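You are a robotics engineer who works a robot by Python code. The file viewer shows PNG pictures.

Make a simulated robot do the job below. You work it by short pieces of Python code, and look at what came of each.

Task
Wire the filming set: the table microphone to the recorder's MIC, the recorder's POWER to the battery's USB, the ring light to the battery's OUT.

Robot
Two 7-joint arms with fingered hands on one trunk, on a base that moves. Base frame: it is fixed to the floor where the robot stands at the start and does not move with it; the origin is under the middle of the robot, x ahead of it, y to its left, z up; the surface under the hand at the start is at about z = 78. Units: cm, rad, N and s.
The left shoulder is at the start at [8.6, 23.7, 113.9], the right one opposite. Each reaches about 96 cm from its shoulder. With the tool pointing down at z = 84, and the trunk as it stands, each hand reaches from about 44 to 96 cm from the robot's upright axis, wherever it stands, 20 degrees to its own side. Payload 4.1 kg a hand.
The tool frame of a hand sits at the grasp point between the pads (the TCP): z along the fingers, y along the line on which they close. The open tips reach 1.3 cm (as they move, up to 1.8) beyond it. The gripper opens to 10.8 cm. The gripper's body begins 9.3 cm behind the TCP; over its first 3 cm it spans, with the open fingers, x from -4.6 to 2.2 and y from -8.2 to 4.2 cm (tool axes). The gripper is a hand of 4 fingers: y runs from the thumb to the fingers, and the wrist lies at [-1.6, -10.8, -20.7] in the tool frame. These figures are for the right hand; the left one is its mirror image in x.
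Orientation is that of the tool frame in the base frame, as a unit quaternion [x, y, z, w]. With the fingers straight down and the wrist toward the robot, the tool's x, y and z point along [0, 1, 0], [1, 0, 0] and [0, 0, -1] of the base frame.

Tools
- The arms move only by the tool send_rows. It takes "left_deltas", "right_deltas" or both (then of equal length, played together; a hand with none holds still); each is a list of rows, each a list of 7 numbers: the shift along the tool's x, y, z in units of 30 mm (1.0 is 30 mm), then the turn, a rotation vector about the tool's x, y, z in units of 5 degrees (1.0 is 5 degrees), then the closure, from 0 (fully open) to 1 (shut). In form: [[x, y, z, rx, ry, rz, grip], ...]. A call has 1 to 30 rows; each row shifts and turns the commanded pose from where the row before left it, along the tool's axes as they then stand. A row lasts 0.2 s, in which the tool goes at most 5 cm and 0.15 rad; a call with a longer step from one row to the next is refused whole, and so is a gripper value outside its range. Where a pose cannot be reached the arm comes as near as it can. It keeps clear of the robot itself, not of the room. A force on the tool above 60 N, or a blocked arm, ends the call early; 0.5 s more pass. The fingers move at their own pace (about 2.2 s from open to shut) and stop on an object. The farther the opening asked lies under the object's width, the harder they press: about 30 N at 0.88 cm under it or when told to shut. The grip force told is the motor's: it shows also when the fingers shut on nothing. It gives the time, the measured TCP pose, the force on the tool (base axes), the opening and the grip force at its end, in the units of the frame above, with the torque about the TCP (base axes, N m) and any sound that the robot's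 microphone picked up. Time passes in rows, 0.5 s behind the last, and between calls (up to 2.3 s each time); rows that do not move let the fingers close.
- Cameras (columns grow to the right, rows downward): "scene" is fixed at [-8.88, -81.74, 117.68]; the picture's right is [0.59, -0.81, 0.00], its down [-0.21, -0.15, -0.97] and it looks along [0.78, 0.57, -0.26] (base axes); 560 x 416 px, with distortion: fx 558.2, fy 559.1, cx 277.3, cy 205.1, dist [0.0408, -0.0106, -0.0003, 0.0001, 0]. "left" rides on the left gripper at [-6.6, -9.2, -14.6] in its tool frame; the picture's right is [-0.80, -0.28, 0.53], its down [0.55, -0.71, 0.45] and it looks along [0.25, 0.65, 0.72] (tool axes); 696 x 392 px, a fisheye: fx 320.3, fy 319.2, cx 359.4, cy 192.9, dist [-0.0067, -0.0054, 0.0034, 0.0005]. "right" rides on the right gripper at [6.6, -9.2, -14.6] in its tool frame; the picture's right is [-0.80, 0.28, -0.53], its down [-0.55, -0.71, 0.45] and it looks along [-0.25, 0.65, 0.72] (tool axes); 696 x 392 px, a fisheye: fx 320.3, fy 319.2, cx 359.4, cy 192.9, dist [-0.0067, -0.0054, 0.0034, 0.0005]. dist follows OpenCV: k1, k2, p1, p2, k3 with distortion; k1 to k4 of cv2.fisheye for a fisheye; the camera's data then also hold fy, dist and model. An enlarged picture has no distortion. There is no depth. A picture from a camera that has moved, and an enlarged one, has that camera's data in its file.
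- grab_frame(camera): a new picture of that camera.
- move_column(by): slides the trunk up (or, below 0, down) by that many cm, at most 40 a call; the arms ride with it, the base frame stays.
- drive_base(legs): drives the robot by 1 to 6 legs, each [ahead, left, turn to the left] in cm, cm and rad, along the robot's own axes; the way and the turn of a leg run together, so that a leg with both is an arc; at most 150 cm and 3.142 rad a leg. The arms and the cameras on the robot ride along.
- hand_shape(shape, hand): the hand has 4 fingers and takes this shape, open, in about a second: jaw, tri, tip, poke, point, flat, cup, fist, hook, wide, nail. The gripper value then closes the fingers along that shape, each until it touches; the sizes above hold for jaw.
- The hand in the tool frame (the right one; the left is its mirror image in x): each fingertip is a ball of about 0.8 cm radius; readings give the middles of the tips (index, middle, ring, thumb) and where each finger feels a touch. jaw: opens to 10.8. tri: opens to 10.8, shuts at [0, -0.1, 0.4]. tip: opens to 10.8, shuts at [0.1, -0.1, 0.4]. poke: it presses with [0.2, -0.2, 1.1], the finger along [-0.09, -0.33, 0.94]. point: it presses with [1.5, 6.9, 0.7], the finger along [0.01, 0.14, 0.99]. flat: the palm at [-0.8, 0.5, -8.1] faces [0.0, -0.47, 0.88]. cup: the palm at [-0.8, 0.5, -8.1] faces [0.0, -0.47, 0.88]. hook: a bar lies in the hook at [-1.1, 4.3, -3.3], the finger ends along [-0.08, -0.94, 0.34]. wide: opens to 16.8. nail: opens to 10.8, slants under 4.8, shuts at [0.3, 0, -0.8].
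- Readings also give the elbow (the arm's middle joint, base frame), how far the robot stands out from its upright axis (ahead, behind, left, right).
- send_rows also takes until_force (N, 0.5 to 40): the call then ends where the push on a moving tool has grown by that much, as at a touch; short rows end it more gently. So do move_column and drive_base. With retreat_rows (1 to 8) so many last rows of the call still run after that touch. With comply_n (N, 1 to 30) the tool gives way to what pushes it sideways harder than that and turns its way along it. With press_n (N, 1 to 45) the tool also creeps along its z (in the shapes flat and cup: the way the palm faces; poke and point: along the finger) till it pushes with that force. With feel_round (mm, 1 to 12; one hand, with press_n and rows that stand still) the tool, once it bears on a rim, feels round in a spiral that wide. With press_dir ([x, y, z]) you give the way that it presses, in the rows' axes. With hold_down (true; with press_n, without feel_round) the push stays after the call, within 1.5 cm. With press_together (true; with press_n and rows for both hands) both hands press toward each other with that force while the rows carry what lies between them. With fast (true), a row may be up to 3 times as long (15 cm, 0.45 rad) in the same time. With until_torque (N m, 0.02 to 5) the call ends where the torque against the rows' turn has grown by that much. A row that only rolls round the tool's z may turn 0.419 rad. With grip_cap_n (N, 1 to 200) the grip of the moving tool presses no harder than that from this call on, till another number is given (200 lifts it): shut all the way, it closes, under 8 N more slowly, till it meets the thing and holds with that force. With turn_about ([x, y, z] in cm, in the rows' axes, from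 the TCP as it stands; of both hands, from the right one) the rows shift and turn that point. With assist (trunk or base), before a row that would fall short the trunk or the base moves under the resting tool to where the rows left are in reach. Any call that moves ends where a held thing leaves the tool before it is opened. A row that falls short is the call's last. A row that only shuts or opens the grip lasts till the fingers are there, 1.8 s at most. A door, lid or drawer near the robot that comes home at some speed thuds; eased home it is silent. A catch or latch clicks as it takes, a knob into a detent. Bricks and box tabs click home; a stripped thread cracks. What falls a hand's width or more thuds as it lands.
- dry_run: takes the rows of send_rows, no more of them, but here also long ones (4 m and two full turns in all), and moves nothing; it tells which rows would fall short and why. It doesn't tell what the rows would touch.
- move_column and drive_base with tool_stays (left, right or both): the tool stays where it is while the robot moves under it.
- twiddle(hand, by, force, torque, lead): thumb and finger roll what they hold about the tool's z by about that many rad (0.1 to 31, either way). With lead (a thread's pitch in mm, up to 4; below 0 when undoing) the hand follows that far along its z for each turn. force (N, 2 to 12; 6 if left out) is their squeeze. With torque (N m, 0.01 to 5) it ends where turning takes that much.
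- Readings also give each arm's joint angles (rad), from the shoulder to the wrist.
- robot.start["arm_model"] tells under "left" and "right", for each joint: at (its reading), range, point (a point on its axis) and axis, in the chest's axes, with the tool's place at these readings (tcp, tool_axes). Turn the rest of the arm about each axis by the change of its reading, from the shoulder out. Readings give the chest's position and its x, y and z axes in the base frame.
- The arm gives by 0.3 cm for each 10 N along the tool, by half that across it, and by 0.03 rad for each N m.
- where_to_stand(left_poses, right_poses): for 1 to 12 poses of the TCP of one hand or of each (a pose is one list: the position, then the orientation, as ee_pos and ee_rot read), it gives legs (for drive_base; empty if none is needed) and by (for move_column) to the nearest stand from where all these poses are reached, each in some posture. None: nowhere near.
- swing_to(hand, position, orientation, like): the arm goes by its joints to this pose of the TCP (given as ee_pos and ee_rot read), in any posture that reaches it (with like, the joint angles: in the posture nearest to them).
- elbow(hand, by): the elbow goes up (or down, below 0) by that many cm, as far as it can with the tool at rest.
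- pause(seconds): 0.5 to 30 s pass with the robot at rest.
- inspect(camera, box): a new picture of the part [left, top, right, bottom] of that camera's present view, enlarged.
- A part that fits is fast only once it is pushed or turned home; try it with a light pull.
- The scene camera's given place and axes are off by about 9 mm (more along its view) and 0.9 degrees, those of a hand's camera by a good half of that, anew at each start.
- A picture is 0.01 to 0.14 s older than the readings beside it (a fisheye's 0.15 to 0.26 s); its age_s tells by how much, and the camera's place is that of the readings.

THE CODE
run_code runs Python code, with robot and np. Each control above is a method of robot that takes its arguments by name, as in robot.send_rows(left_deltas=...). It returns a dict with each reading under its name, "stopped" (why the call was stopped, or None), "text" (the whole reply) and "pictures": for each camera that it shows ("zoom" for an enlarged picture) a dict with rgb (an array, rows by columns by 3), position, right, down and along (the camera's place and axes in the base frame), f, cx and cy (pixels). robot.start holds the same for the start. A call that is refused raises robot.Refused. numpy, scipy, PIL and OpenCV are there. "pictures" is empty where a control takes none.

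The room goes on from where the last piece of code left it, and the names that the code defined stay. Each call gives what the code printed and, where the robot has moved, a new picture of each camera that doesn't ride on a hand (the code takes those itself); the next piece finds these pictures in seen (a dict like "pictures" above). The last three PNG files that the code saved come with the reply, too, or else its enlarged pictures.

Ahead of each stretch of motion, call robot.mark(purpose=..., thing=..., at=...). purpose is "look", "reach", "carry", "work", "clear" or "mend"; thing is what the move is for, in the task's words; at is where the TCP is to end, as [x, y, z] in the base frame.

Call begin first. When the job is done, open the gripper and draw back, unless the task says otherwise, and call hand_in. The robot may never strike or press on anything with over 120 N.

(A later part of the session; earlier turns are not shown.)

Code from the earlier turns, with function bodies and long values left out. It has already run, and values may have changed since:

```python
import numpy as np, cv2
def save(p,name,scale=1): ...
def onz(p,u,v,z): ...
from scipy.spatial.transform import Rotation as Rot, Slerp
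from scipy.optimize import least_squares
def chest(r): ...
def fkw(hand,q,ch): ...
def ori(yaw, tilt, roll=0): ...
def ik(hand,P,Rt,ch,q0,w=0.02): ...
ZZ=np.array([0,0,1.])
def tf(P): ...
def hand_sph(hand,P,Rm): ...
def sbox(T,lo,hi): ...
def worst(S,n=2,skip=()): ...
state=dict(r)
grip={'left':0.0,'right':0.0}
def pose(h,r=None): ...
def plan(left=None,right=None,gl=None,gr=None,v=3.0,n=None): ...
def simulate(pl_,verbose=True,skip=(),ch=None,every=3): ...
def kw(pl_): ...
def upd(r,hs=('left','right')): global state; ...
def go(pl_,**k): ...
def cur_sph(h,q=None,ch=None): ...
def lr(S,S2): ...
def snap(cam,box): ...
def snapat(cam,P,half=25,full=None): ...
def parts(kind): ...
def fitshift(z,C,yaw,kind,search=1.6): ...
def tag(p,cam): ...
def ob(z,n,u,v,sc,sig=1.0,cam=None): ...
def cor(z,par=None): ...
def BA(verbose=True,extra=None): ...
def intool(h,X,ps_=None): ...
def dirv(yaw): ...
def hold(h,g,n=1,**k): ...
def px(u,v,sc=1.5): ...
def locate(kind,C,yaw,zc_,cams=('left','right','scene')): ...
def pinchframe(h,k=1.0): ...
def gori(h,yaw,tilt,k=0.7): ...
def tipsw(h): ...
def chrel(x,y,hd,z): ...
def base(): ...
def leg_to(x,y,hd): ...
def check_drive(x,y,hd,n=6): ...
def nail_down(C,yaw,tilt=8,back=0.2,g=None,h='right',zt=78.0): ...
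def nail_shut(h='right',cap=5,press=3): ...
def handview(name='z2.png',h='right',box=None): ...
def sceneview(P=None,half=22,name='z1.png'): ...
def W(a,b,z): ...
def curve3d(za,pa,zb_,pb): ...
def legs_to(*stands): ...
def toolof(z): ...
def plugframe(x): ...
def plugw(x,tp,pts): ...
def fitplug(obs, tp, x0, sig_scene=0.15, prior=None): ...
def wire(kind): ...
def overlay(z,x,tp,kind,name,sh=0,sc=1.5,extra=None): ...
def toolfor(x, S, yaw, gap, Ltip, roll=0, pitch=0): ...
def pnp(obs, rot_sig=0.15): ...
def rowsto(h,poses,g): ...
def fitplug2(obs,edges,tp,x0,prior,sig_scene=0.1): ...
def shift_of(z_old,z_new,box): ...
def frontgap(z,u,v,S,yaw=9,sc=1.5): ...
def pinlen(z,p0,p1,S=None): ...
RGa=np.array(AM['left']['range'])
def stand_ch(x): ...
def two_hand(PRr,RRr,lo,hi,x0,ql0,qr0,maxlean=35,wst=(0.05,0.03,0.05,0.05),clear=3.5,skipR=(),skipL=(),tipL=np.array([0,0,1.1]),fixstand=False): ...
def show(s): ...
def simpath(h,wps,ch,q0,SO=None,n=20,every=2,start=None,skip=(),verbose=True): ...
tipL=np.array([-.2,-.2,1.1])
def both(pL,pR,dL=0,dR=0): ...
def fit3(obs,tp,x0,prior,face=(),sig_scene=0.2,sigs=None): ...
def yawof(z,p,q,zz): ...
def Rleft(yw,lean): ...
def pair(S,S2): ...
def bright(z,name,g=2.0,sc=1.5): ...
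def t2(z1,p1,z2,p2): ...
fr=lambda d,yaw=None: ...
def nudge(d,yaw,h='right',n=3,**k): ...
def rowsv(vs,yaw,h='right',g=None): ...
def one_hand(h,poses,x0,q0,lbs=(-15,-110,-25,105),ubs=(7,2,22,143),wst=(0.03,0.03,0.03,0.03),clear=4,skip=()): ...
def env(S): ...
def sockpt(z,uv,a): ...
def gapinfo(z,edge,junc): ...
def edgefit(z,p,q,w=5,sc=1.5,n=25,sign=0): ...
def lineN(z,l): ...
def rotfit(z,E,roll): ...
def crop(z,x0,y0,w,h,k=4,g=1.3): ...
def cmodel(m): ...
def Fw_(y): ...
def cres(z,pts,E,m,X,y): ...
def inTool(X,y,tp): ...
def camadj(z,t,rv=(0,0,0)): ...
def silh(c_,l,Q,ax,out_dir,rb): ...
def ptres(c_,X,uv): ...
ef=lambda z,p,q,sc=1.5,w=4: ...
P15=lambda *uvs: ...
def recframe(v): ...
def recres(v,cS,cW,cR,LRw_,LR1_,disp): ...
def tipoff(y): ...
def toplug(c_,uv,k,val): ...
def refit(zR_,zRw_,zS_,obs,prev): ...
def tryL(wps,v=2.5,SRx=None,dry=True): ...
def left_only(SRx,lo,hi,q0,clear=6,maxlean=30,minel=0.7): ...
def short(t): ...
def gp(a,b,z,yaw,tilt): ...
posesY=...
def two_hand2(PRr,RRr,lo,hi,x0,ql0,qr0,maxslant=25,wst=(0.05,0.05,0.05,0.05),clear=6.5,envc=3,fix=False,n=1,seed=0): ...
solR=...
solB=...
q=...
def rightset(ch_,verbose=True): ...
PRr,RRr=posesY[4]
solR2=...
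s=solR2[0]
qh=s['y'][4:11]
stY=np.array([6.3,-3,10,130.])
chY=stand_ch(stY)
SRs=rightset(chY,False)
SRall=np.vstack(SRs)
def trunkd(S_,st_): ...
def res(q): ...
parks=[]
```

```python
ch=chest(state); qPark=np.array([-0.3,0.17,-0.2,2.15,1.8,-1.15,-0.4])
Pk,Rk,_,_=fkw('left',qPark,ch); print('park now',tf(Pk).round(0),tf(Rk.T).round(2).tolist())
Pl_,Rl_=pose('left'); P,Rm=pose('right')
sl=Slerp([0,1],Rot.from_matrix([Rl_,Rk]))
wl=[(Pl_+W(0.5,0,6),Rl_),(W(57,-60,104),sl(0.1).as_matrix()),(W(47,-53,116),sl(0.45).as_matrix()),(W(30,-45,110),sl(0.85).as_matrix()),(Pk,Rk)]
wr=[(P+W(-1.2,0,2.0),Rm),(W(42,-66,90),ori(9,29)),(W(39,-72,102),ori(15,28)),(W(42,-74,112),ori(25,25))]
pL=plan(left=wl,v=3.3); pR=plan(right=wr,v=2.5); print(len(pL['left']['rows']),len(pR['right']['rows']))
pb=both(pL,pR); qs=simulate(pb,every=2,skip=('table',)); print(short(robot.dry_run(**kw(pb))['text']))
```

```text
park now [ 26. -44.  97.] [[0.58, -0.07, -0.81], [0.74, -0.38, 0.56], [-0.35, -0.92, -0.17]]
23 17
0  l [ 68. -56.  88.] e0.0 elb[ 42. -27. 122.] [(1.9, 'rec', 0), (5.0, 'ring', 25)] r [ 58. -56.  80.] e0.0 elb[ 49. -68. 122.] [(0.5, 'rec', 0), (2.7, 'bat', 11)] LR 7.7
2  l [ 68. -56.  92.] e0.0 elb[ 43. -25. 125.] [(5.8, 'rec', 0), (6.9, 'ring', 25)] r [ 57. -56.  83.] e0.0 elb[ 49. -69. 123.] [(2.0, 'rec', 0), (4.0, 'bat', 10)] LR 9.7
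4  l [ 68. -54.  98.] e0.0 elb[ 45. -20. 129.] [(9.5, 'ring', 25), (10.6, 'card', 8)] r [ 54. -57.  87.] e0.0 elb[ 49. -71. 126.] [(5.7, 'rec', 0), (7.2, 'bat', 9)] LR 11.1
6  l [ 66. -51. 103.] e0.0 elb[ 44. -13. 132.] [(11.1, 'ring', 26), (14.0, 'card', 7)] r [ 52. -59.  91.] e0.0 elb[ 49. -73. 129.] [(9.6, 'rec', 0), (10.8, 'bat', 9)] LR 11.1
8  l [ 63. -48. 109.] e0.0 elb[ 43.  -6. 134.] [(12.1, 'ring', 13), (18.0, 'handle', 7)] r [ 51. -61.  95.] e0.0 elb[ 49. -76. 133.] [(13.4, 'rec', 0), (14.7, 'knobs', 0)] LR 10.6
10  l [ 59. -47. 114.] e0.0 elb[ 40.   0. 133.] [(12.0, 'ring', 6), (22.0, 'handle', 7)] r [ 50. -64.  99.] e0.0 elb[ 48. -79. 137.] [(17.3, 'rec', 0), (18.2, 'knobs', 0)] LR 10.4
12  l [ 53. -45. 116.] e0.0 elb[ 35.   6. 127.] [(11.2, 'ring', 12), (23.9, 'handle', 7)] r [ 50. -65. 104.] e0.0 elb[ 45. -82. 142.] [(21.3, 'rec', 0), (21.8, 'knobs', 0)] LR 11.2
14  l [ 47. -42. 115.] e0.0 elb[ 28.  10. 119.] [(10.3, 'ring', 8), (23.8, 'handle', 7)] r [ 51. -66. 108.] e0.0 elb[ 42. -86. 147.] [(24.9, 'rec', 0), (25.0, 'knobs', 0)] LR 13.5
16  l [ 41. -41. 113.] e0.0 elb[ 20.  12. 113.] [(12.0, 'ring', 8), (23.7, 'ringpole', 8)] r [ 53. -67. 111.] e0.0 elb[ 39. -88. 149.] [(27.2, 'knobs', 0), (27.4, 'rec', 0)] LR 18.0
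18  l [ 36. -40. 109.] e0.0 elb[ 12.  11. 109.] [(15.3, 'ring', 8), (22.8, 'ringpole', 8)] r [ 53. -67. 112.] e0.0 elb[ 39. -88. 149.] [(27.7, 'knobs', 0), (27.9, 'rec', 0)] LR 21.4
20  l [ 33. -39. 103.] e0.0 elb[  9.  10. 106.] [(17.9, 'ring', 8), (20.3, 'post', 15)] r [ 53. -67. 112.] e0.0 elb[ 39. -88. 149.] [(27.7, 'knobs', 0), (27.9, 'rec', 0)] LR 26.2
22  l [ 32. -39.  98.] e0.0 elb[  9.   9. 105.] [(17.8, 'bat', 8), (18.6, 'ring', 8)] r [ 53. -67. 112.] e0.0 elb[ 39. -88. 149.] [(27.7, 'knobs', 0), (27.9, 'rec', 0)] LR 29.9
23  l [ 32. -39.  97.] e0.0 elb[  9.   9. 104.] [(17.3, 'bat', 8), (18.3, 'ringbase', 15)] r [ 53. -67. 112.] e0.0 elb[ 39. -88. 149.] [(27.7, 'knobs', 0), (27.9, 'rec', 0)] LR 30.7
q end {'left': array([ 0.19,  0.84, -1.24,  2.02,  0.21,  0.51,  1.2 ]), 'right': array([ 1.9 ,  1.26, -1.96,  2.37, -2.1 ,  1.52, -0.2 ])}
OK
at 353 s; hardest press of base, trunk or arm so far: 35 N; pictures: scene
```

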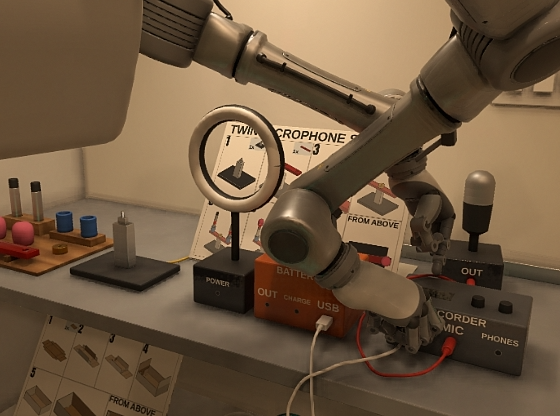

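```python
posesY=[gp(72.5,7.2,78.85,59,20),gp(66,5,98,45,32),gp(55,0,118,25,48),gp(47,-17,115,12,42),gp(44,-36,98,9,32),gp(46.3,-42.8,81.1,9,24),gp(52,-15,100,0,25),gp(70,-6,78.85,-13,20),gp(54,-16,97,0,30),gp(46.2,-33.5,81.1,9,24)]
stY=np.array([6.3,-3,10,130.]); chY=stand_ch(stY); SRs=rightset(chY); SRall=np.vstack(SRs)
qn=np.array([1.9,0.35,-1.2,1.3,1.6,-0.9,0.2])
def res(q):
    S_=cur_sph('left',q,chY); d=np.linalg.norm(SRall[:,None,:3]-S_[None,:,:3],axis=2)-SRall[:,None,3]-S_[None,:,3]; e=np.min(list(env(S_).values()),axis=0)
    return np.r_[np.maximum(0,8-d.min(0)),np.maximum(0,7-e),np.maximum(0,S_[:,2]+S_[:,3]-170),(q-qn)*np.array([1,2,1,1,1,1,1]),10*np.maximum(0,0.3-np.minimum(q-RGa[:,0],RGa[:,1]-q))]
parks=[]
for q0 in (qn,[1.83,0.28,-0.65,1.55,1.74,-0.78,-0.59],[1.6,0.3,-0.8,0.9,1.6,-0.9,0.2],[1.2,0.3,-0.3,1.4,1.6,-0.9,0.2]):
    r=least_squares(res,q0,x_scale=0.3); ql=r.x; S_=cur_sph('left',ql,chY); p_,R_,_,_=fkw('left',ql,chY); parks.append(ql)
    print(round(r.cost,2),ql.round(2),tf(p_).round(0),'z',tf(R_[:,2]).round(1),'y',tf(R_[:,1]).round(1),'elb',tf(S_[22,:3]).round(0),'wr',tf(S_[15,:3]).round(0),[lr(S_,s_2) for s_2 in SRs],worst(S_,2))
```

```text
[ 1.33  0.03 -1.84  0.92 -2.36  1.08 -0.69] 0.0 [ 51. -16. 119.] [(7.9, 'ring', 4)]
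   [ 1.6   0.27 -1.71  1.61 -2.3   1.55 -0.17] 0.0 [ 54. -21. 132.] [(15.8, 'ring', 4)]
   [ 1.94  0.33 -1.56  2.02 -1.91  2.    0.45] 0.0 [ 51. -19. 146.] [(20.5, 'lamp', 4)]
   [ 1.88  0.53 -1.69  2.42 -1.69  2.    0.87] 0.0 [ 52. -27. 145.] [(21.0, 'lamp', 4)]
   [ 1.63  0.76 -2.35  2.5  -2.32  1.69  0.9 ] 0.01 [ 51. -40. 137.] [(12.4, 'ring', 7)]
   [ 1.37  0.75 -2.49  2.05 -2.51  1.34  0.71] 0.0 [ 50. -43. 127.] [(4.4, 'ring', 6)]
   [ 1.73  0.45 -1.94  1.96 -1.69  1.66  0.59] 0.0 [ 54. -27. 138.] [(17.6, 'ring', 7)]
   [ 1.28 -0.07 -1.95  0.44 -1.73  1.53 -0.15] 0.02 [ 48. -13. 116.] [(9.2, 'ring', 4)]
   [ 1.64  0.43 -1.95  1.92 -1.82  1.71  0.63] 0.0 [ 54. -27. 135.] [(14.2, 'ring', 6)]
   [ 1.34  0.6  -2.32  2.03 -2.35  1.49  0.7 ] 0.0 [ 52. -37. 124.] [(2.2, 'ring', 6)]
0.13 [ 2.07  0.58 -1.33  1.3   1.63 -0.9   0.2 ] [ 79. -15. 147.] z [ 0.4 -0.1 -0.9] y [ 0.5 -0.8  0.3] elb [ 47.  22. 153.] wr [ 67.  -4. 164.] [29.4, 17.7, 7.9, 13.0, 27.2, 33.4, 15.7, 30.7, 18.4, 33.1] [(10.2, 'wall', 7), (11.6, 'lwall', 22)]
0.25 [ 2.39  0.26 -1.1   1.69  1.63 -0.67  0.24] [ 34. -43. 148.] z [ 0.4 -0.4 -0.8] y [-0.4 -0.9  0.2] elb [ 39.   8. 160.] wr [ 32. -26. 164.] [16.3, 13.4, 8.0, 8.0, 8.0, 12.2, 11.1, 16.4, 12.4, 14.4] [(15.0, 'lwall', 18), (18.4, 'lamp', 26)]
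0.13 [ 2.07  0.58 -1.33  1.3   1.63 -0.9   0.2 ] [ 79. -15. 147.] z [ 0.4 -0.1 -0.9] y [ 0.5 -0.8  0.3] elb [ 47.  22. 153.] wr [ 67.  -4. 164.] [29.4, 17.7, 7.9, 13.0, 27.2, 33.4, 15.7, 30.7, 18.4, 33.1] [(10.2, 'wall', 7), (11.6, 'lwall', 22)]
1.79 [ 0.84  0.26  0.19  1.84  1.32 -0.9   0.2 ] [ 78.   8. 141.] z [ 0.2 -1.  -0.2] y [0.6 0.  0.8] elb [ 45.  27. 108.] wr [ 68.  28. 134.] [12.6, 7.8, 9.0, 18.2, 34.0, 34.1, 16.3, 17.4, 17.0, 34.2] [(6.7, 'lwall', 22), (10.5, 'wall', 7)]
at 353 s; hardest press of base, trunk or arm so far: 35 N; pictures: none, as the robot has not moved
```

```python
ch=chest(state); qPark=np.array([2.05,0.58,-1.33,1.33,1.6,-0.95,0.5])
Pk,Rk,_,_=fkw('left',qPark,ch); print('park now',tf(Pk).round(0),tf(Rk.T).round(2).tolist())
Pl_,Rl_=pose('left'); P,Rm=pose('right'); qL=np.array(state['left_joint angles'])
wl=[(Pl_+W(0.5,0,6),Rl_)]+[fkw('left',qL+(qPark-qL)*f,ch)[:2] for f in (0.35,0.6,0.8,1.0)]
print([tf(w[0]).round(0).tolist() for w in wl])
wr=[(P+W(-1.2,0,2.0),Rm),(W(43,-64,88),ori(9,29)),(W(41,-58,94),ori(14,28)),(W(41,-45,100),ori(25,26))]
pL=plan(left=wl,v=3.8); pR=plan(right=wr,n=24); print(len(pL['left']['rows']),len(pR['right']['rows']))
pb=both(pL,pR); qs=simulate(pb,every=3,skip=('table',)); print(short(robot.dry_run(**kw(pb))['text']))
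b0=base(); s0=np.r_[tf([b0[0],b0[1],0])[:2],np.degrees(b0[2]),state['chest position'][2]]; s1=np.array([5.5,-4,11,s0[3]])
for f in np.linspace(0,1,7):
    c2_=stand_ch(s0+(s1-s0)*f); print(round(f,2),tf(fkw('right',qs['right'],c2_)[0]).round(0),worst(cur_sph('right',qs['right'],c2_),2,('table',)),worst(cur_sph('left',qs['left'],c2_),2,('table',)))
```

```text
park now [ 64. -59. 146.] [[0.74, 0.66, 0.09], [0.63, -0.74, 0.25], [0.23, -0.13, -0.96]]
[[59.0, -66.0, 94.0], [66.0, -63.0, 107.0], [68.0, -62.0, 122.0], [67.0, -60.0, 134.0], [64.0, -59.0, 146.0]]
19 24
0  l [ 68. -56.  88.] e0.0 elb[ 42. -27. 122.] [(1.9, 'rec', 0), (5.0, 'ring', 25)] r [ 58. -56.  80.] e0.0 elb[ 49. -68. 122.] [(0.5, 'rec', 0), (2.7, 'bat', 11)] LR 7.7
3  l [ 69. -55.  96.] e0.0 elb[ 44. -24. 128.] [(9.1, 'ring', 25), (9.3, 'card', 8)] r [ 56. -56.  83.] e0.0 elb[ 49. -69. 124.] [(2.3, 'rec', 0), (4.1, 'bat', 10)] LR 10.4
6  l [ 74. -53. 105.] e0.0 elb[ 45. -22. 132.] [(8.9, 'card', 7), (9.2, 'mic', 0)] r [ 53. -56.  87.] e0.0 elb[ 50. -70. 126.] [(5.7, 'rec', 0), (6.7, 'bat', 9)] LR 14.5
9  l [ 77. -51. 115.] e0.0 elb[ 45. -19. 138.] [(14.5, 'card', 7), (17.4, 'mic', 0)] r [ 51. -55.  90.] e0.0 elb[ 50. -70. 128.] [(8.4, 'bat', 9), (9.2, 'rec', 0)] LR 15.7
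12  l [ 77. -50. 126.] e0.0 elb[ 43. -17. 144.] [(18.5, 'wall', 8), (21.6, 'lamp', 15)] r [ 50. -52.  93.] e0.0 elb[ 50. -68. 130.] [(9.6, 'bat', 9), (11.5, 'rec', 0)] LR 16.4
15  l [ 76. -49. 137.] e0.0 elb[ 42. -15. 149.] [(11.8, 'lamp', 15), (20.5, 'wall', 7)] r [ 49. -49.  96.] e0.0 elb[ 50. -65. 131.] [(11.3, 'bat', 0), (13.0, 'handle', 9)] LR 18.4
18  l [ 73. -48. 145.] e0.0 elb[ 39. -13. 153.] [(4.2, 'lamp', 15), (14.5, 'rail', 15)] r [ 48. -45.  98.] e0.0 elb[ 50. -62. 132.] [(12.6, 'bat', 0), (13.2, 'handle', 0)] LR 20.5
21  l [ 73. -48. 146.] e0.0 elb[ 39. -13. 153.] [(3.4, 'lamp', 15), (13.7, 'rail', 15)] r [ 48. -41.  99.] e0.0 elb[ 50. -59. 133.] [(12.6, 'ring', 9), (13.7, 'handle', 0)] LR 18.9
24  l [ 73. -48. 146.] e0.0 elb[ 39. -13. 153.] [(3.4, 'lamp', 15), (13.7, 'rail', 15)] r [ 48. -38. 100.] e0.0 elb[ 50. -57. 133.] [(11.7, 'ring', 0), (13.9, 'handle', 0)] LR 17.8
q end {'left': array([ 2.03,  0.58, -1.3 ,  1.33,  1.58, -0.97,  0.5 ]), 'right': array([ 1.6 ,  0.3 , -1.7 ,  1.91, -2.03,  1.86,  0.23])}
OK
0.0 [ 41. -45. 100.] [(12.1, 'ring', 0), (14.3, 'handle', 0)] [(3.2, 'lamp', 15), (13.4, 'rail', 15)]
0.17 [ 43. -38. 100.] [(8.2, 'ring', 0), (12.8, 'handle', 0)] [(2.9, 'lamp', 15), (13.4, 'rail', 15)]
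0.33 [ 45. -31. 100.] [(7.7, 'ring', 1), (10.0, 'ringpole', 0)] [(2.9, 'lamp', 15), (13.4, 'rail', 15)]
0.5 [ 47. -24. 100.] [(4.1, 'ring', 0), (10.3, 'ringpole', 0)] [(2.9, 'lamp', 15), (13.4, 'rail', 15)]
0.67 [ 49. -17. 100.] [(4.0, 'ring', 1), (9.9, 'post', 9)] [(3.6, 'lamp', 15), (13.4, 'rail', 15)]
0.83 [ 51. -10. 100.] [(9.0, 'post', 0), (9.1, 'ring', 1)] [(7.8, 'lamp', 15), (13.0, 'wall', 7)]
1.0 [ 53.  -3. 100.] [(9.4, 'post', 0), (15.8, 'ring', 1)] [(10.8, 'wall', 7), (11.5, 'lwall', 22)]
at 353 s; hardest press of base, trunk or arm so far: 35 N; pictures: scene
```

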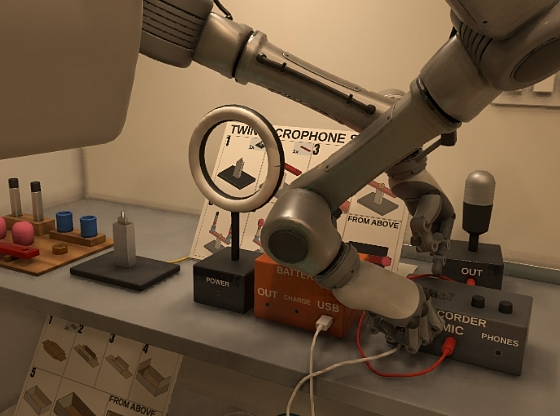

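```python
qPark=np.array([2.0,0.58,-1.33,1.33,1.6,-0.95,0.5])
wl=[(Pl_+W(0.5,0,6),Rl_)]+[fkw('left',qL+(qPark-qL)*f,ch)[:2] for f in (0.35,0.6,0.8,1.0)]
wr=[(P+W(-1.2,0,2.0),Rm),(W(43,-64,88),ori(9,29)),(W(41,-58,95),ori(14,28)),(W(40.5,-44,102.5),ori(25,26))]
pb=both(plan(left=wl,v=3.8),plan(right=wr,n=22)); t=short(robot.dry_run(**kw(pb))['text']); print(t)
if t=='OK':
    robot.mark(purpose='clear',thing="draw back from the recorder",at=[float(x) for x in wr[-1][0]])
    r=go(pb)
    zS=snap('scene',[290,250,500,410]); bright(zS,'o1.png',1.3)
    qL2=np.array(state['left_joint angles']); qR2=np.array(state['right_joint angles'])
    s0=np.r_[s0[:3],128.]; s1=np.array([5.5,-4,11,128.]); mn=99
    for f in np.linspace(0,1,13):
        c2_=stand_ch(s0+(s1-s0)*f); a_=worst(cur_sph('right',qR2,c2_),1,('table',)); b_=worst(cur_sph('left',qL2,c2_),1,('table',)); mn=min(mn,a_[0][0],b_[0][0]); print(round(f,2),a_,b_)
    print(mn)
```

```text
OK
t 358.6 stopped None base [-0.25, -43.24, 0.124] chest z 131.35 out [77.3, 28.9, 32.5, 30.9]
left pos [73.5, -46.64, 143.4] rot [0.896, 0.43, 0.076, 0.087] F [-0.2, -0.5, -0.1] T [-0.03, -0.02, -0.01] w 0.05 gf 0.1 
   tips [-0.28, 0.13, 0.32] [-0.63, -0.3, -4.45] elb [39.2, -12.13, 152.56] q [2.005, 0.59, -1.328, 1.36, 1.583, -0.956, 0.527]
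right pos [47.06, -36.97, 102.39] rot [0.951, 0.21, 0.222, -0.047] F [-0.2, 0.2, 0.1] T [0.02, 0.0, 0.0] w 2.1 gf 0.0 
   tips [0.15, 1.92, -0.69] [-0.04, -1.91, -0.87] elb [48.41, -53.74, 139.37] q [1.773, 0.26, -1.775, 1.911, -1.878, 1.742, 0.298]
  >> left joints allow a turn about the tool's z of: [0.873, -1.745]
  >> right joints allow a turn about the tool's z of: [4.189, -1.745]
  >> hardest press of base, trunk or arm so far: 35 N
  >> stops so far: 3
  err left [-0.24  0.03  0.07] [ 0.18 -0.21  0.15]
  err right [ 0.18  0.15 -0.11] [-0.1  -0.3  -0.15]
0.0 [(12.2, 'ring', 0)] [(8.7, 'lamp', 15)]
0.08 [(10.1, 'ring', 0)] [(8.7, 'lamp', 15)]
0.17 [(8.9, 'ring', 0)] [(8.7, 'lamp', 15)]
0.25 [(8.7, 'ring', 1)] [(8.7, 'lamp', 15)]
0.33 [(8.9, 'ring', 9)] [(8.7, 'lamp', 15)]
0.42 [(6.5, 'ring', 0)] [(8.7, 'lamp', 15)]
0.5 [(4.6, 'ring', 0)] [(8.7, 'lamp', 15)]
0.58 [(4.2, 'ring', 1)] [(8.7, 'lamp', 15)]
0.67 [(5.2, 'ring', 1)] [(9.3, 'lamp', 15)]
0.75 [(7.4, 'ring', 1)] [(10.6, 'lamp', 15)]
0.83 [(8.3, 'post', 0)] [(12.5, 'lamp', 15)]
0.92 [(8.3, 'post', 0)] [(11.4, 'wall', 7)]
1.0 [(9.0, 'post', 0)] [(10.3, 'wall', 7)]
4.2
at 359 s; hardest press of base, trunk or arm so far: 35 N; pictures: scene, o1.png
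```

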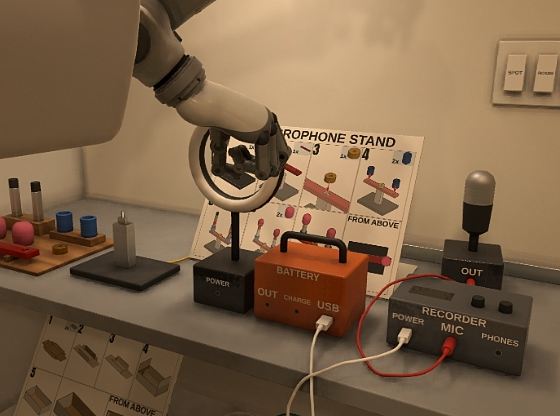

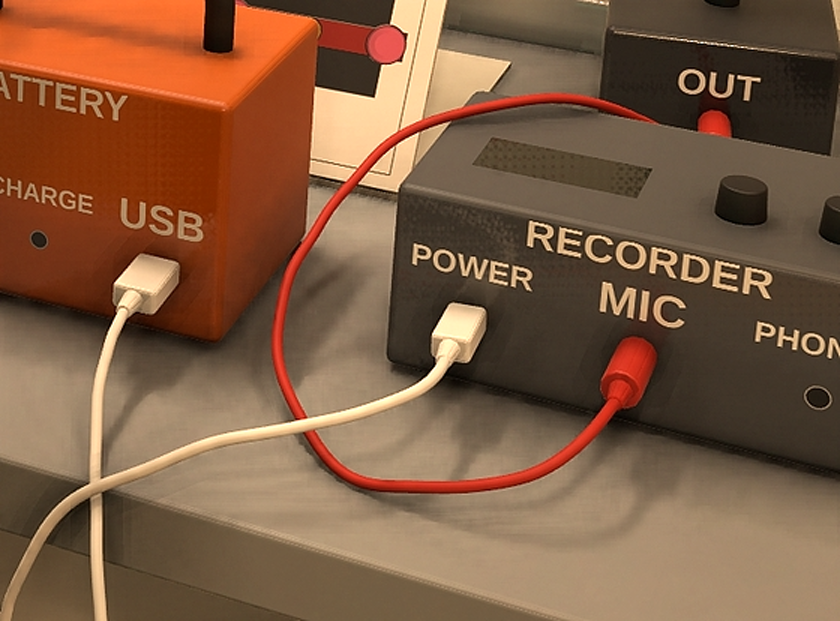

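```python
refY=snap('scene',[185,245,295,327]); bright(refY,'o1.png',1.8,2.0)
refBat3=snap('scene',[245,255,375,350])
robot.mark(purpose='reach',thing="yellow lead's first barrel plug",at=[float(x) for x in W(72.5,7.2,82)])
r=robot.move_column(by=-3.3); upd(r,())
r=robot.drive_base(legs=legs_to((5.5,-4,11))); upd(r)
print(tf([*base()[:2],0]),np.degrees(base()[2]))
fullR=robot.grab_frame(camera='right')['pictures']['right']; save(fullR,'o2.png',1.5)
fullL=robot.grab_frame(camera='left')['pictures']['left']; save(fullL,'o3.png',1.5)
```

```text
t 359.7 stopped None base [-0.24, -43.24, 0.124] chest z 128.26 out [77.1, 28.9, 32.6, 30.9]
  >> hardest press of base, trunk or arm so far: 35 N
  >> stops so far: 3
t 362.6 stopped None base [6.72, -2.95, 0.19] chest z 128.17 out [77.3, 28.9, 32.7, 30.8]
left pos [80.11, -1.21, 140.0] rot [0.88, 0.46, 0.079, 0.085] F [0.5, 0.1, -1.0] T [0.0, 0.02, 0.01] w 0.05 gf 0.1 
   tips [-0.28, 0.13, 0.32] [-0.63, -0.3, -4.45] elb [43.47, 30.52, 149.27] q [2.005, 0.592, -1.333, 1.365, 1.583, -0.951, 0.531]
right pos [53.1, 6.64, 99.05] rot [0.944, 0.242, 0.219, -0.054] F [-0.4, 0.7, 0.6] T [0.0, -0.04, 0.02] w 2.1 gf 0.0 
   tips [0.15, 1.92, -0.69] [-0.04, -1.91, -0.87] elb [55.53, -10.3, 136.07] q [1.772, 0.258, -1.777, 1.911, -1.88, 1.74, 0.3]
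  >> hardest press of base, trunk or arm so far: 35 N
  >> stops so far: 3
[ 6.18 -3.96  0.  ] 10.886198107485642
at 363 s; hardest press of base, trunk or arm so far: 35 N; pictures: scene, o1.png, o2.png, o3.png
```

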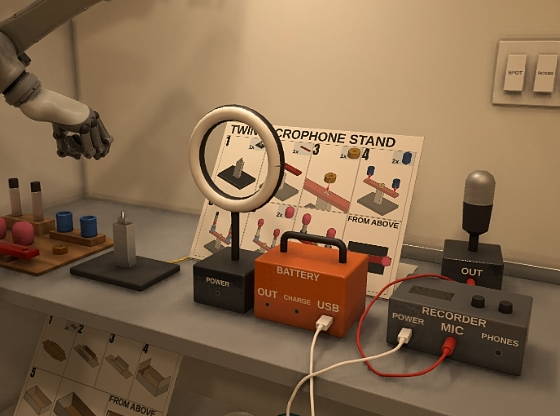

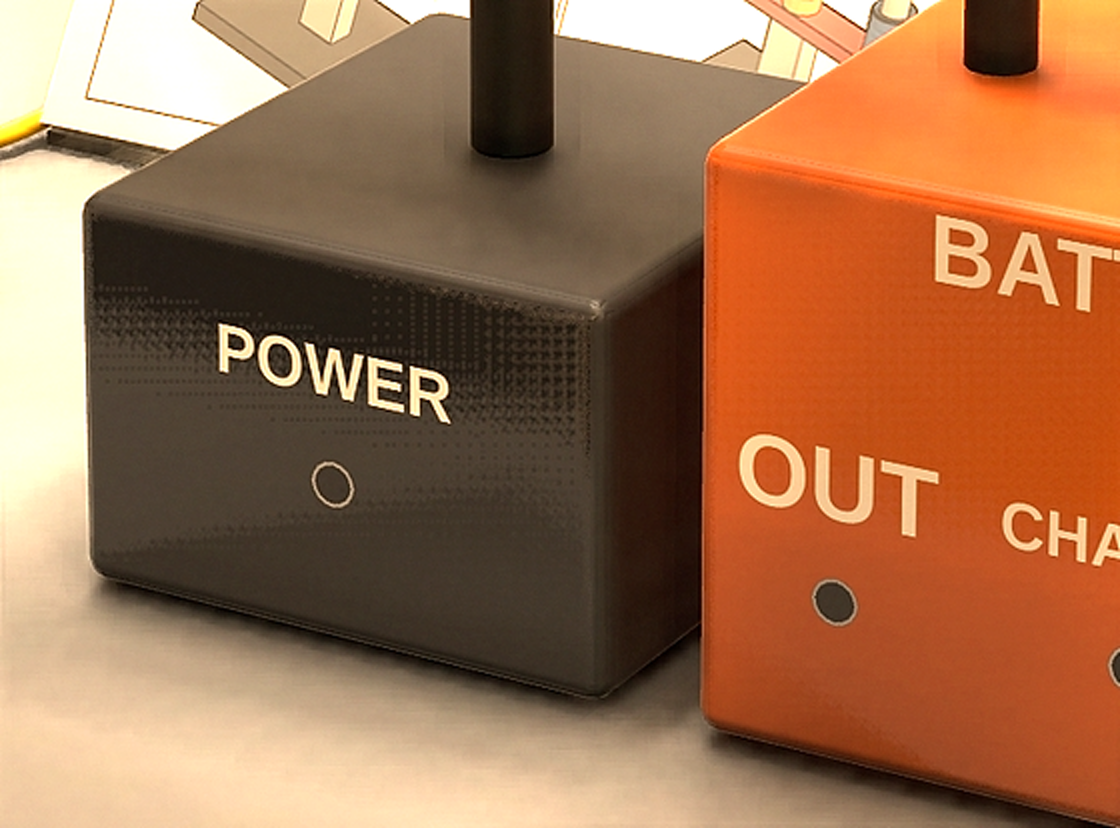

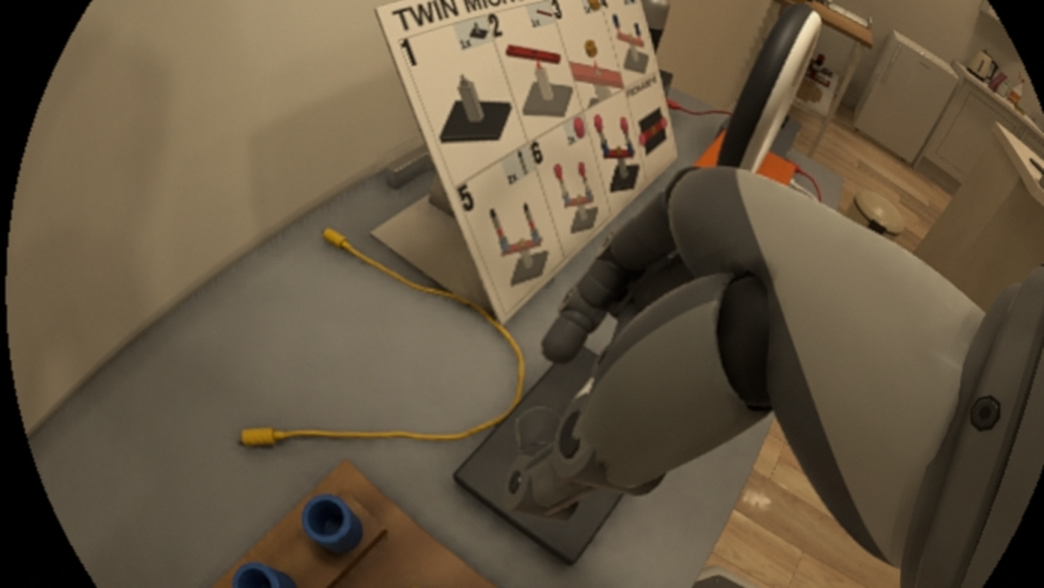

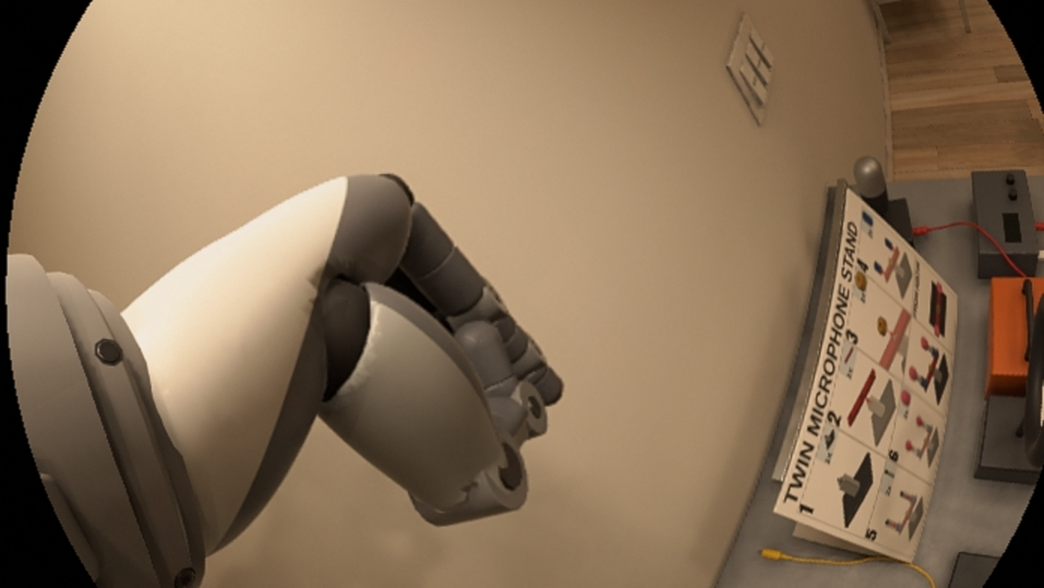

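```python
cF=cor(dict(fullR,cam='right'))
path=[(275,435),(330,434),(400,435),(450,437),(490,425),(515,400),(522,370),(510,338),(480,310),(455,297),(420,288),(380,268),(345,248)]
Pp=np.array([tf(onz(cF,*px(*uv),78.3)) for uv in path]); print(Pp[:,:2].round(1).tolist(),'len',np.linalg.norm(np.diff(Pp,axis=0),axis=1).sum().round(1))
print('plug2',tf(onz(cF,*px(334,237),78.7)).round(1),'card corner',tf(onz(cF,*px(502,322),78.05)).round(1),'foot corner',tf(onz(cF,*px(371,234),78.2)).round(1),'board corner',tf(onz(cF,*px(347,460),78.8)).round(1),'cup top',tf(onz(cF,*px(326,515),85)).round(1))
zY=snapat('right',W(72.3,7,78.7),half=26,full=fullR); bright(zY,'o1.png',1.4)
```

```text
[[72.1, 6.1], [68.7, 2.4], [64.3, -1.6], [61.1, -4.3], [59.4, -7.3], [59.2, -10.5], [60.6, -13.3], [63.6, -15.4], [67.8, -16.0], [70.7, -15.6], [74.1, -14.1], [79.2, -13.1], [84.4, -12.4]] len 49.9
plug2 [ 86.4 -12.4  78.7] card corner [ 65.4 -16.5  78. ] foot corner [ 84.  -15.9  78.2] board corner [65.7  3.  78.8] cup top [61.3  7.3 85. ]
at 363 s; hardest press of base, trunk or arm so far: 35 N; pictures: o1.png
```

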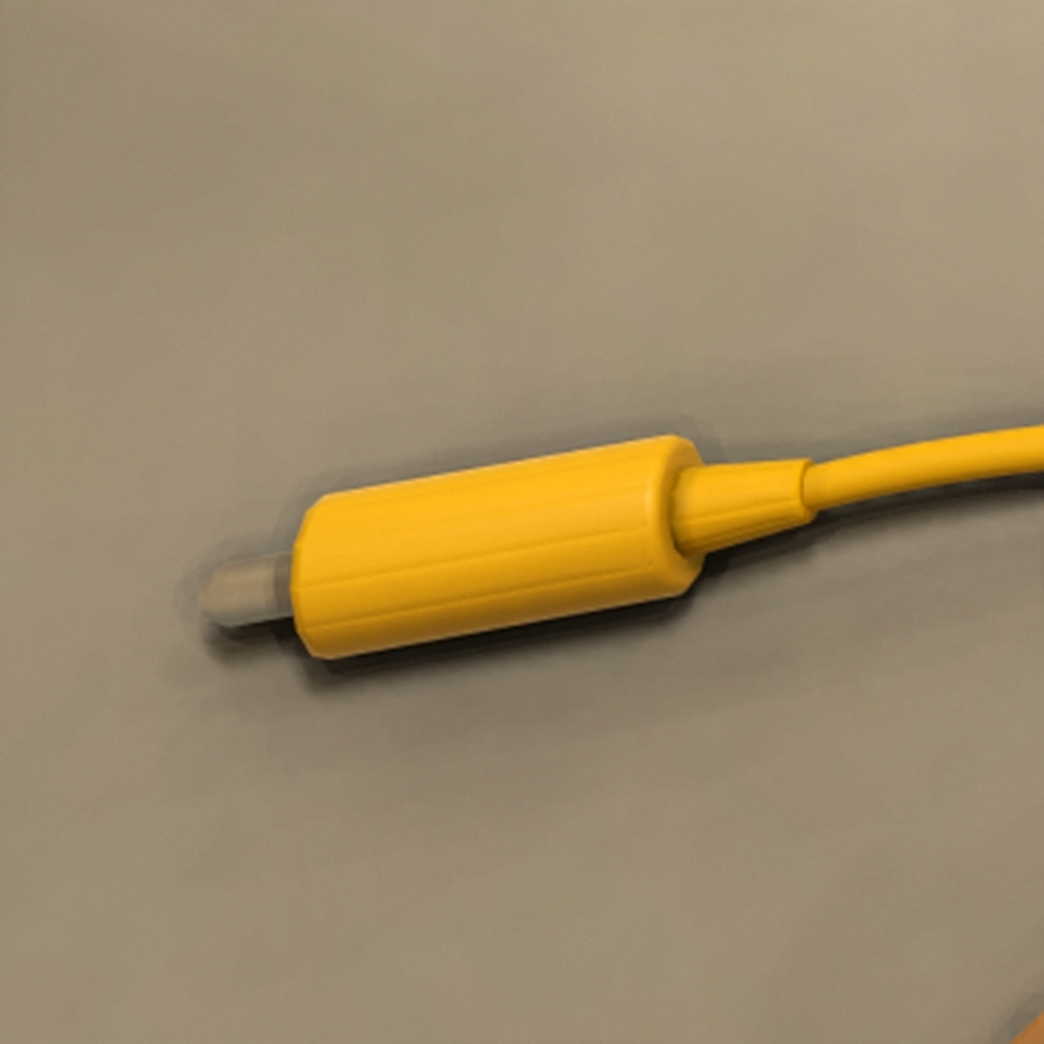

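```python
c_=cor(zY); rr,ff,tt=[onz(c_,*px(*uv),78.7) for uv in [(685,514),(305,577),(203,595)]]
yY=yawof(zY,(680,514),(325,576),78.7); print(tf(rr).round(2),tf(ff).round(2),tf(tt).round(2),yY,yawof(zY,(670,435),(330,494),79.1),np.linalg.norm(ff-rr).round(2),np.linalg.norm(tt-ff).round(2))
CY=(rr+ff)/2
ch=chest(state); Rg=ori(yY-2,18); G=CY-0.3*dirv(yY); G[2]=78.85+2.0; Ph=G-Rg@np.array([0.1,0,-0.87])
P,Rm=pose('right')
wps=[(W(63,3,95),ori(45,22)),(Ph+W(-0.5,-0.3,5),Rg),(Ph,Rg)]
pl=plan(right=wps,gr=0.77,v=2.2); qs=simulate(pl,every=3,skip=('table',)); print(short(robot.dry_run(**kw(pl))['text']))
print(worst(hand_sph('right',Ph-[0,0,2],Rg),3,('table',)))
```

```text
[71.8   6.18 78.7 ] [73.72  8.45 78.7 ] [74.22  9.05 78.7 ] 59.6 59.8 2.97 0.77
0  r [53.  7. 99.] e0.0 elb[ 56. -10. 136.] [(8.7, 'post', 7), (17.2, 'ring', 1)] LR 11.0
3  r [57.  9. 98.] e0.0 elb[ 56. -11. 136.] [(8.7, 'post', 7), (14.5, 'cup1', 9)] LR 11.0
6  r [61. 13. 95.] e0.0 elb[ 56. -11. 135.] [(10.8, 'cup1', 9), (11.0, 'post', 7)] LR 11.9
9  r [66. 15. 92.] e0.0 elb[ 56. -10. 132.] [(7.5, 'cup1', 9), (9.8, 'cup2', 9)] LR 13.7
12  r [69. 18. 87.] e0.0 elb[ 55.  -9. 128.] [(5.6, 'cup1', 9), (7.8, 'cup2', 9)] LR 16.9
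15  r [71. 18. 82.] e0.0 elb[ 54.  -7. 123.] [(3.7, 'cup1', 10), (5.1, 'board', 9)] LR 21.5
17  r [71. 18. 80.] e0.0 elb[ 54.  -7. 122.] [(3.4, 'cup1', 11), (4.0, 'board', 9)] LR 23.0
q end {'right': array([ 1.46,  0.05, -1.93,  0.98, -2.17,  1.1 , -0.67])}
OK
[(1.9, 'cup1', 11), (3.1, 'board', 10), (4.1, 'cup2', 11)]
at 363 s; hardest press of base, trunk or arm so far: 35 N; pictures: scene
```

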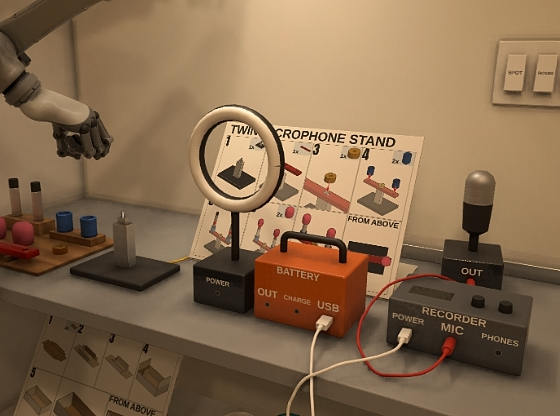

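```python
robot.mark(purpose='reach',thing="yellow lead's first barrel plug",at=[float(x) for x in Ph])
go(pl)
zR=snapat('right',CY+[0,0,0.6],half=60); bright(zR,'o2.png',1.3)
zS=snap('scene',[20,170,170,282]); bright(zS,'o1.png',1.2)
```

```text
t 366.4 stopped None base [6.72, -2.96, 0.188] chest z 128.21 out [77.2, 28.9, 32.6, 31.6]
right pos [70.64, 18.23, 79.88] rot [0.866, 0.474, 0.138, -0.074] F [0.3, 0.4, -0.1] T [0.01, 0.02, -0.03] w 2.43 gf 0.0 
   tips [0.06, 1.98, -0.76] [-0.01, -2.08, -0.89] elb [53.41, -6.84, 121.58] q [1.464, 0.052, -1.927, 0.991, -2.176, 1.114, -0.649]
  >> right joints allow a turn about the tool's z of: [1.047, -0.873]
  >> hardest press of base, trunk or arm so far: 35 N
  >> stops so far: 3
  err right [-0.03 -0.27 -0.11] [-0.06 -0.14 -0.24]
at 366 s; hardest press of base, trunk or arm so far: 35 N; pictures: scene, o2.png, o1.png
```

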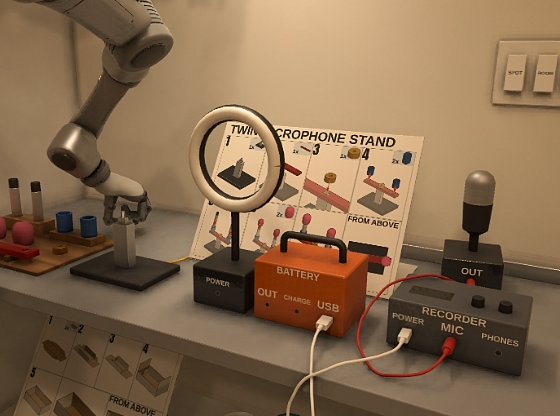

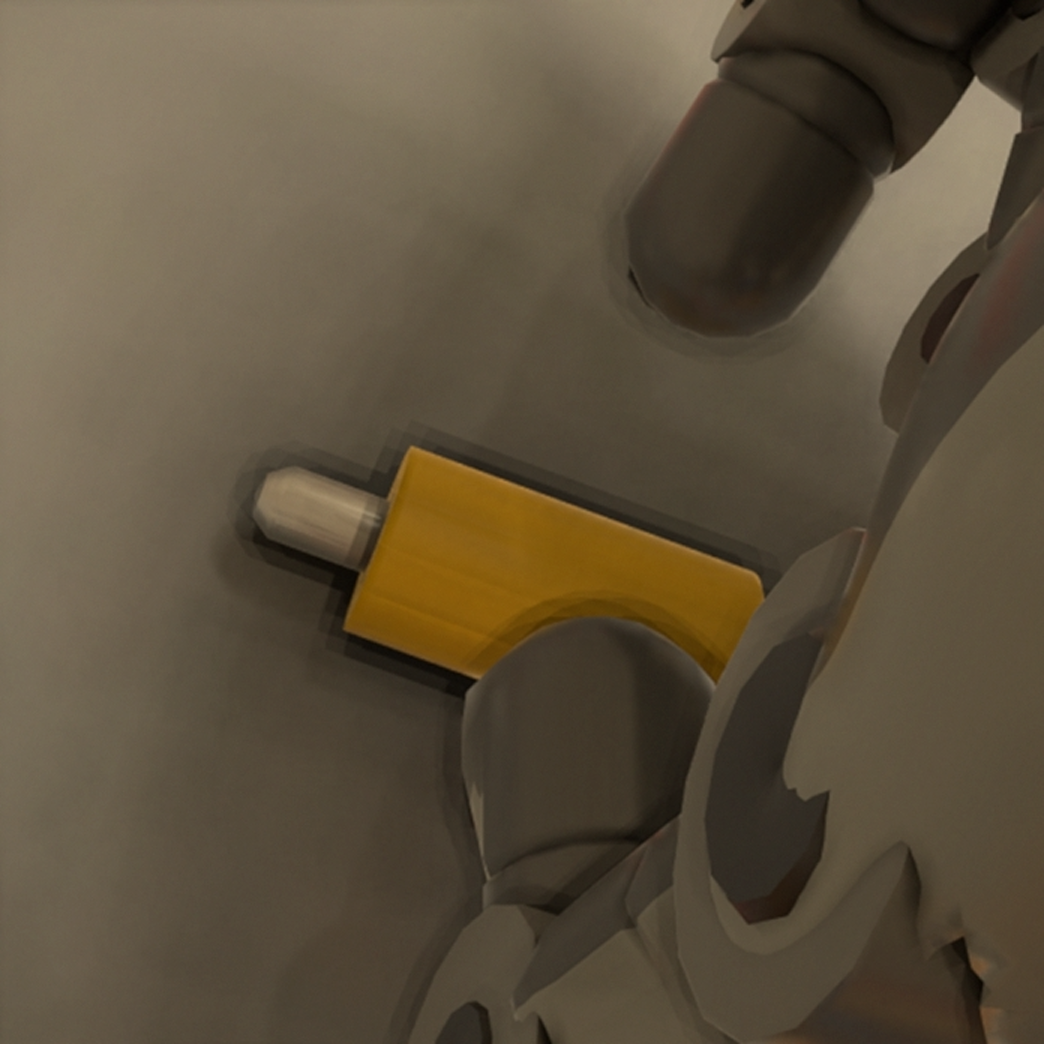

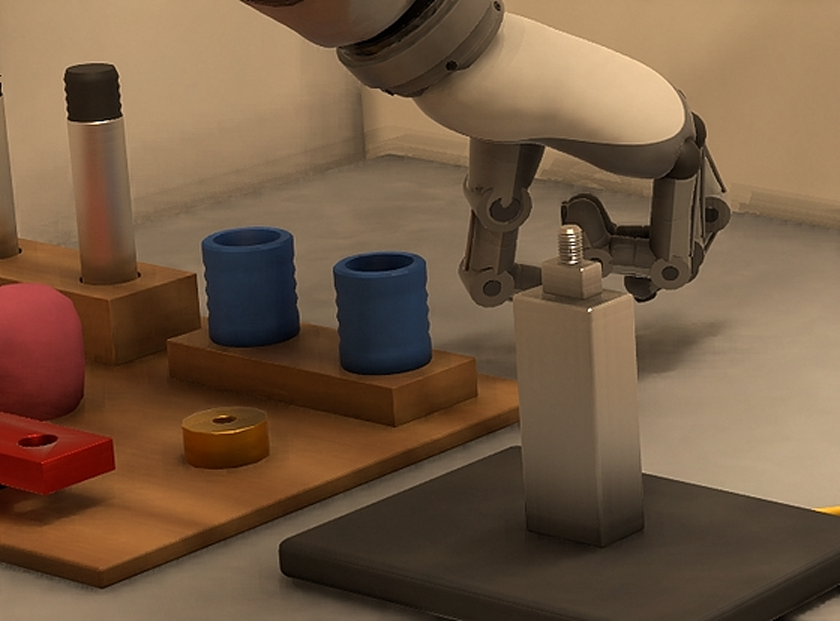

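```python
c_=cor(zR); front=onz(c_,*px(378,538),78.7); tip=onz(c_,*px(253,498),78.7); yY=yawof(zR,(750,570),(415,446),79.05); print(yY,np.linalg.norm(tip-front).round(2))
zb=tipsw('right')[[0,3]].mean(0)[2]+toolof(zR)[0][2]-pose('right')[0][2]
bi,bt=[onz(c_,*px(*uv),zb) for uv in [(733,230),(592,745)]]
off=fr((bi+bt)/2-front,yY); print('mid rel front',off.round(2),'pinch yaw',np.degrees(np.arctan2(*(bt-bi)[[1,0]]))-90)
P,Rm=pose('right'); mid=tipsw('right')[[0,3]].mean(0); midT=Rm.T@(mid-P)
G=mid+(-1.7-off[0])*dirv(yY)-off[1]*np.cross(ZZ,dirv(yY)); G[2]=78.72; Rg=ori(yY-1.5,18); Pg=G-Rg@midT
pl=plan(right=[(Pg+[0,0,1.5],Rg),(Pg,Rg)],n=7); t=short(robot.dry_run(**kw(pl))['text']); print(t)
if t=='OK' and np.linalg.norm((Pg-P)[:2])<0.9:
    robot.mark(purpose='reach',thing="yellow lead's first barrel plug",at=[float(x) for x in Pg])
    go(pl,until_force=3); print(tf(tipsw('right')).round(2))
    zR=snapat('right',CY,half=50); bright(zR,'o2.png',1.5)
```

```text
59.7 0.95
mid rel front [-1.59 -0.15  2.08] pinch yaw 59.09885638697196
OK
t 368.0 stopped None base [6.72, -2.96, 0.188] chest z 128.21 out [77.2, 28.9, 32.6, 31.6]
right pos [70.3, 18.24, 78.21] rot [0.863, 0.48, 0.136, -0.08] F [0.0, 0.0, -0.4] T [-0.02, -0.01, -0.01] w 2.43 gf 0.0 
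   tips [0.06, 1.98, -0.76] [-0.01, -2.08, -0.89] elb [53.11, -6.87, 120.58] q [1.435, 0.04, -1.939, 0.965, -2.197, 1.082, -0.653]
  >> right joints allow a turn about the tool's z of: [0.873, -0.873]
  >> hardest press of base, trunk or arm so far: 35 N
  >> stops so far: 3
  err right [-0.15  0.03  0.28] [0.36 0.29 0.03]
[[73.67  5.59 78.94]
 [70.45  5.49 82.78]
 [68.89  4.12 83.05]
 [70.53  8.15 79.07]]
at 368 s; hardest press of base, trunk or arm so far: 35 N; pictures: scene, o2.png
```

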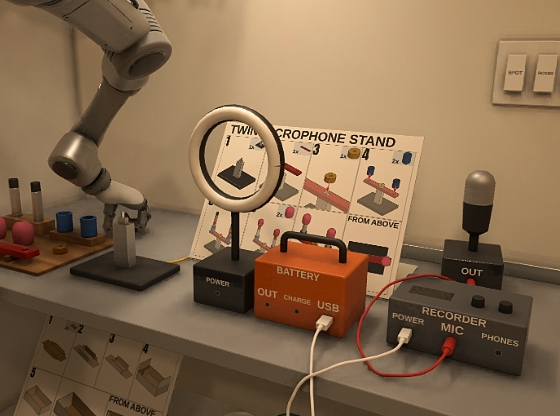

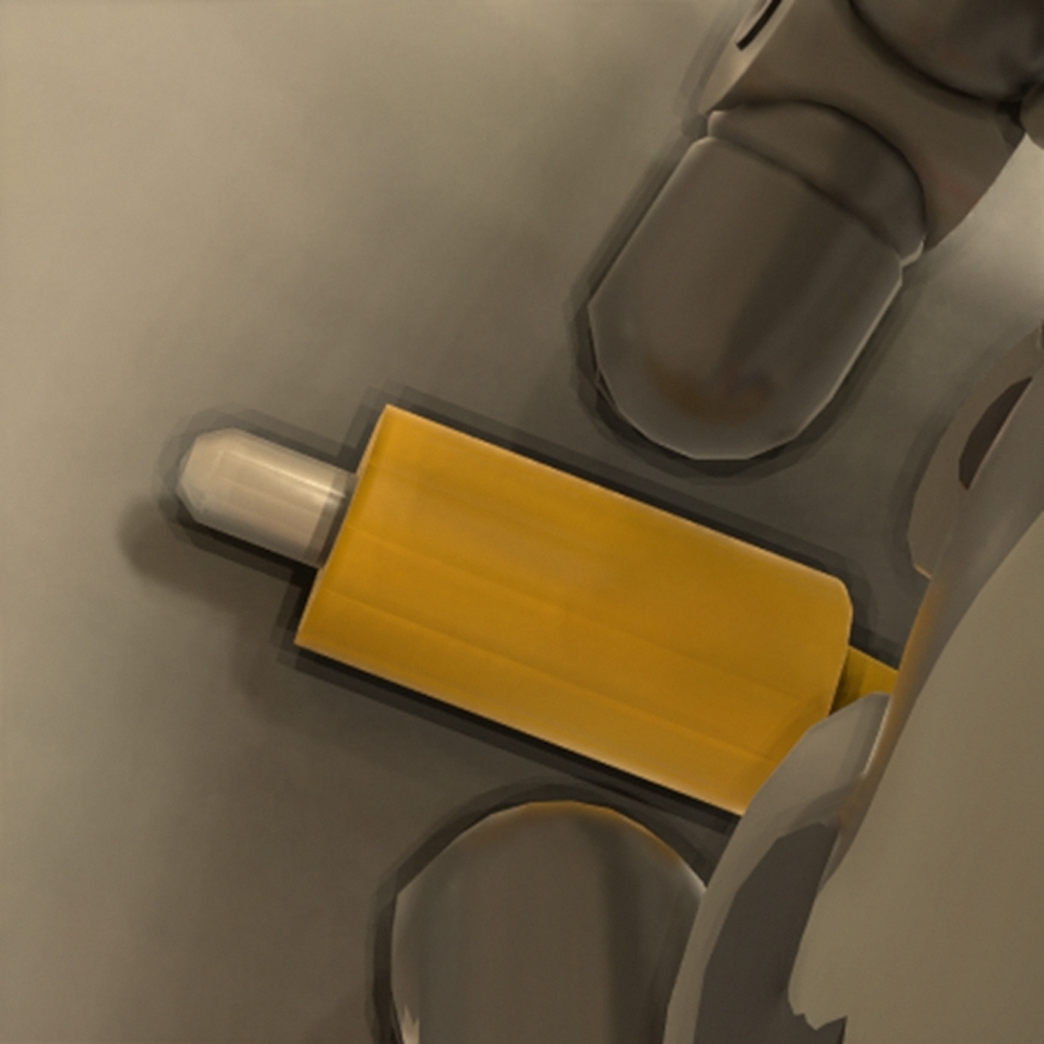

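```python
zY0=zR
P,Rm=pose('right'); g=grip['right']
r=robot.send_rows(right_deltas=[[0,0,0,0,0,0,g]]*3+[[0,0,0,0,0,0,1.]]+[[0,0,0,0,0,0,1.]]*2,press_n=3,press_dir=[float(x) for x in Rm.T@-ZZ],grip_cap_n=7); grip['right']=1.; upd(r,('right',)); print(tf(tipsw('right')[[0,3]]).round(2))
zR=snapat('right',CY,half=50); bright(zR,'o2.png',1.5); zY1=zR
```

```text
t 370.1 stopped None base [6.72, -2.96, 0.188] chest z 128.21 out [77.2, 28.9, 32.6, 31.6]
right pos [70.38, 18.37, 78.01] rot [0.863, 0.48, 0.136, -0.08] F [0.4, -0.5, 0.8] T [0.02, 0.01, -0.01] w 1.13 gf 3.1 
   tips [0.26, 1.19, -0.78] [0.13, -1.42, -0.91] elb [52.96, -6.98, 120.21] q [1.431, 0.037, -1.939, 0.96, -2.199, 1.08, -0.653]
  >> left_mean force: [0.16, -0.06, -0.13]
  >> right_mean force: [0.38, -0.27, 1.82]
  >> right_touch: [[0.22, 0.71, -0.75], -, -, [0.14, -0.64, -0.74]]
  >> right joints allow a turn about the tool's z of: [0.873, -0.873]
  >> hardest press of base, trunk or arm so far: 35 N
  >> stops so far: 3
[[73.3   6.36 78.82]
 [71.21  7.94 78.93]]
at 370 s; hardest press of base, trunk or arm so far: 35 N; pictures: scene, o2.png
```

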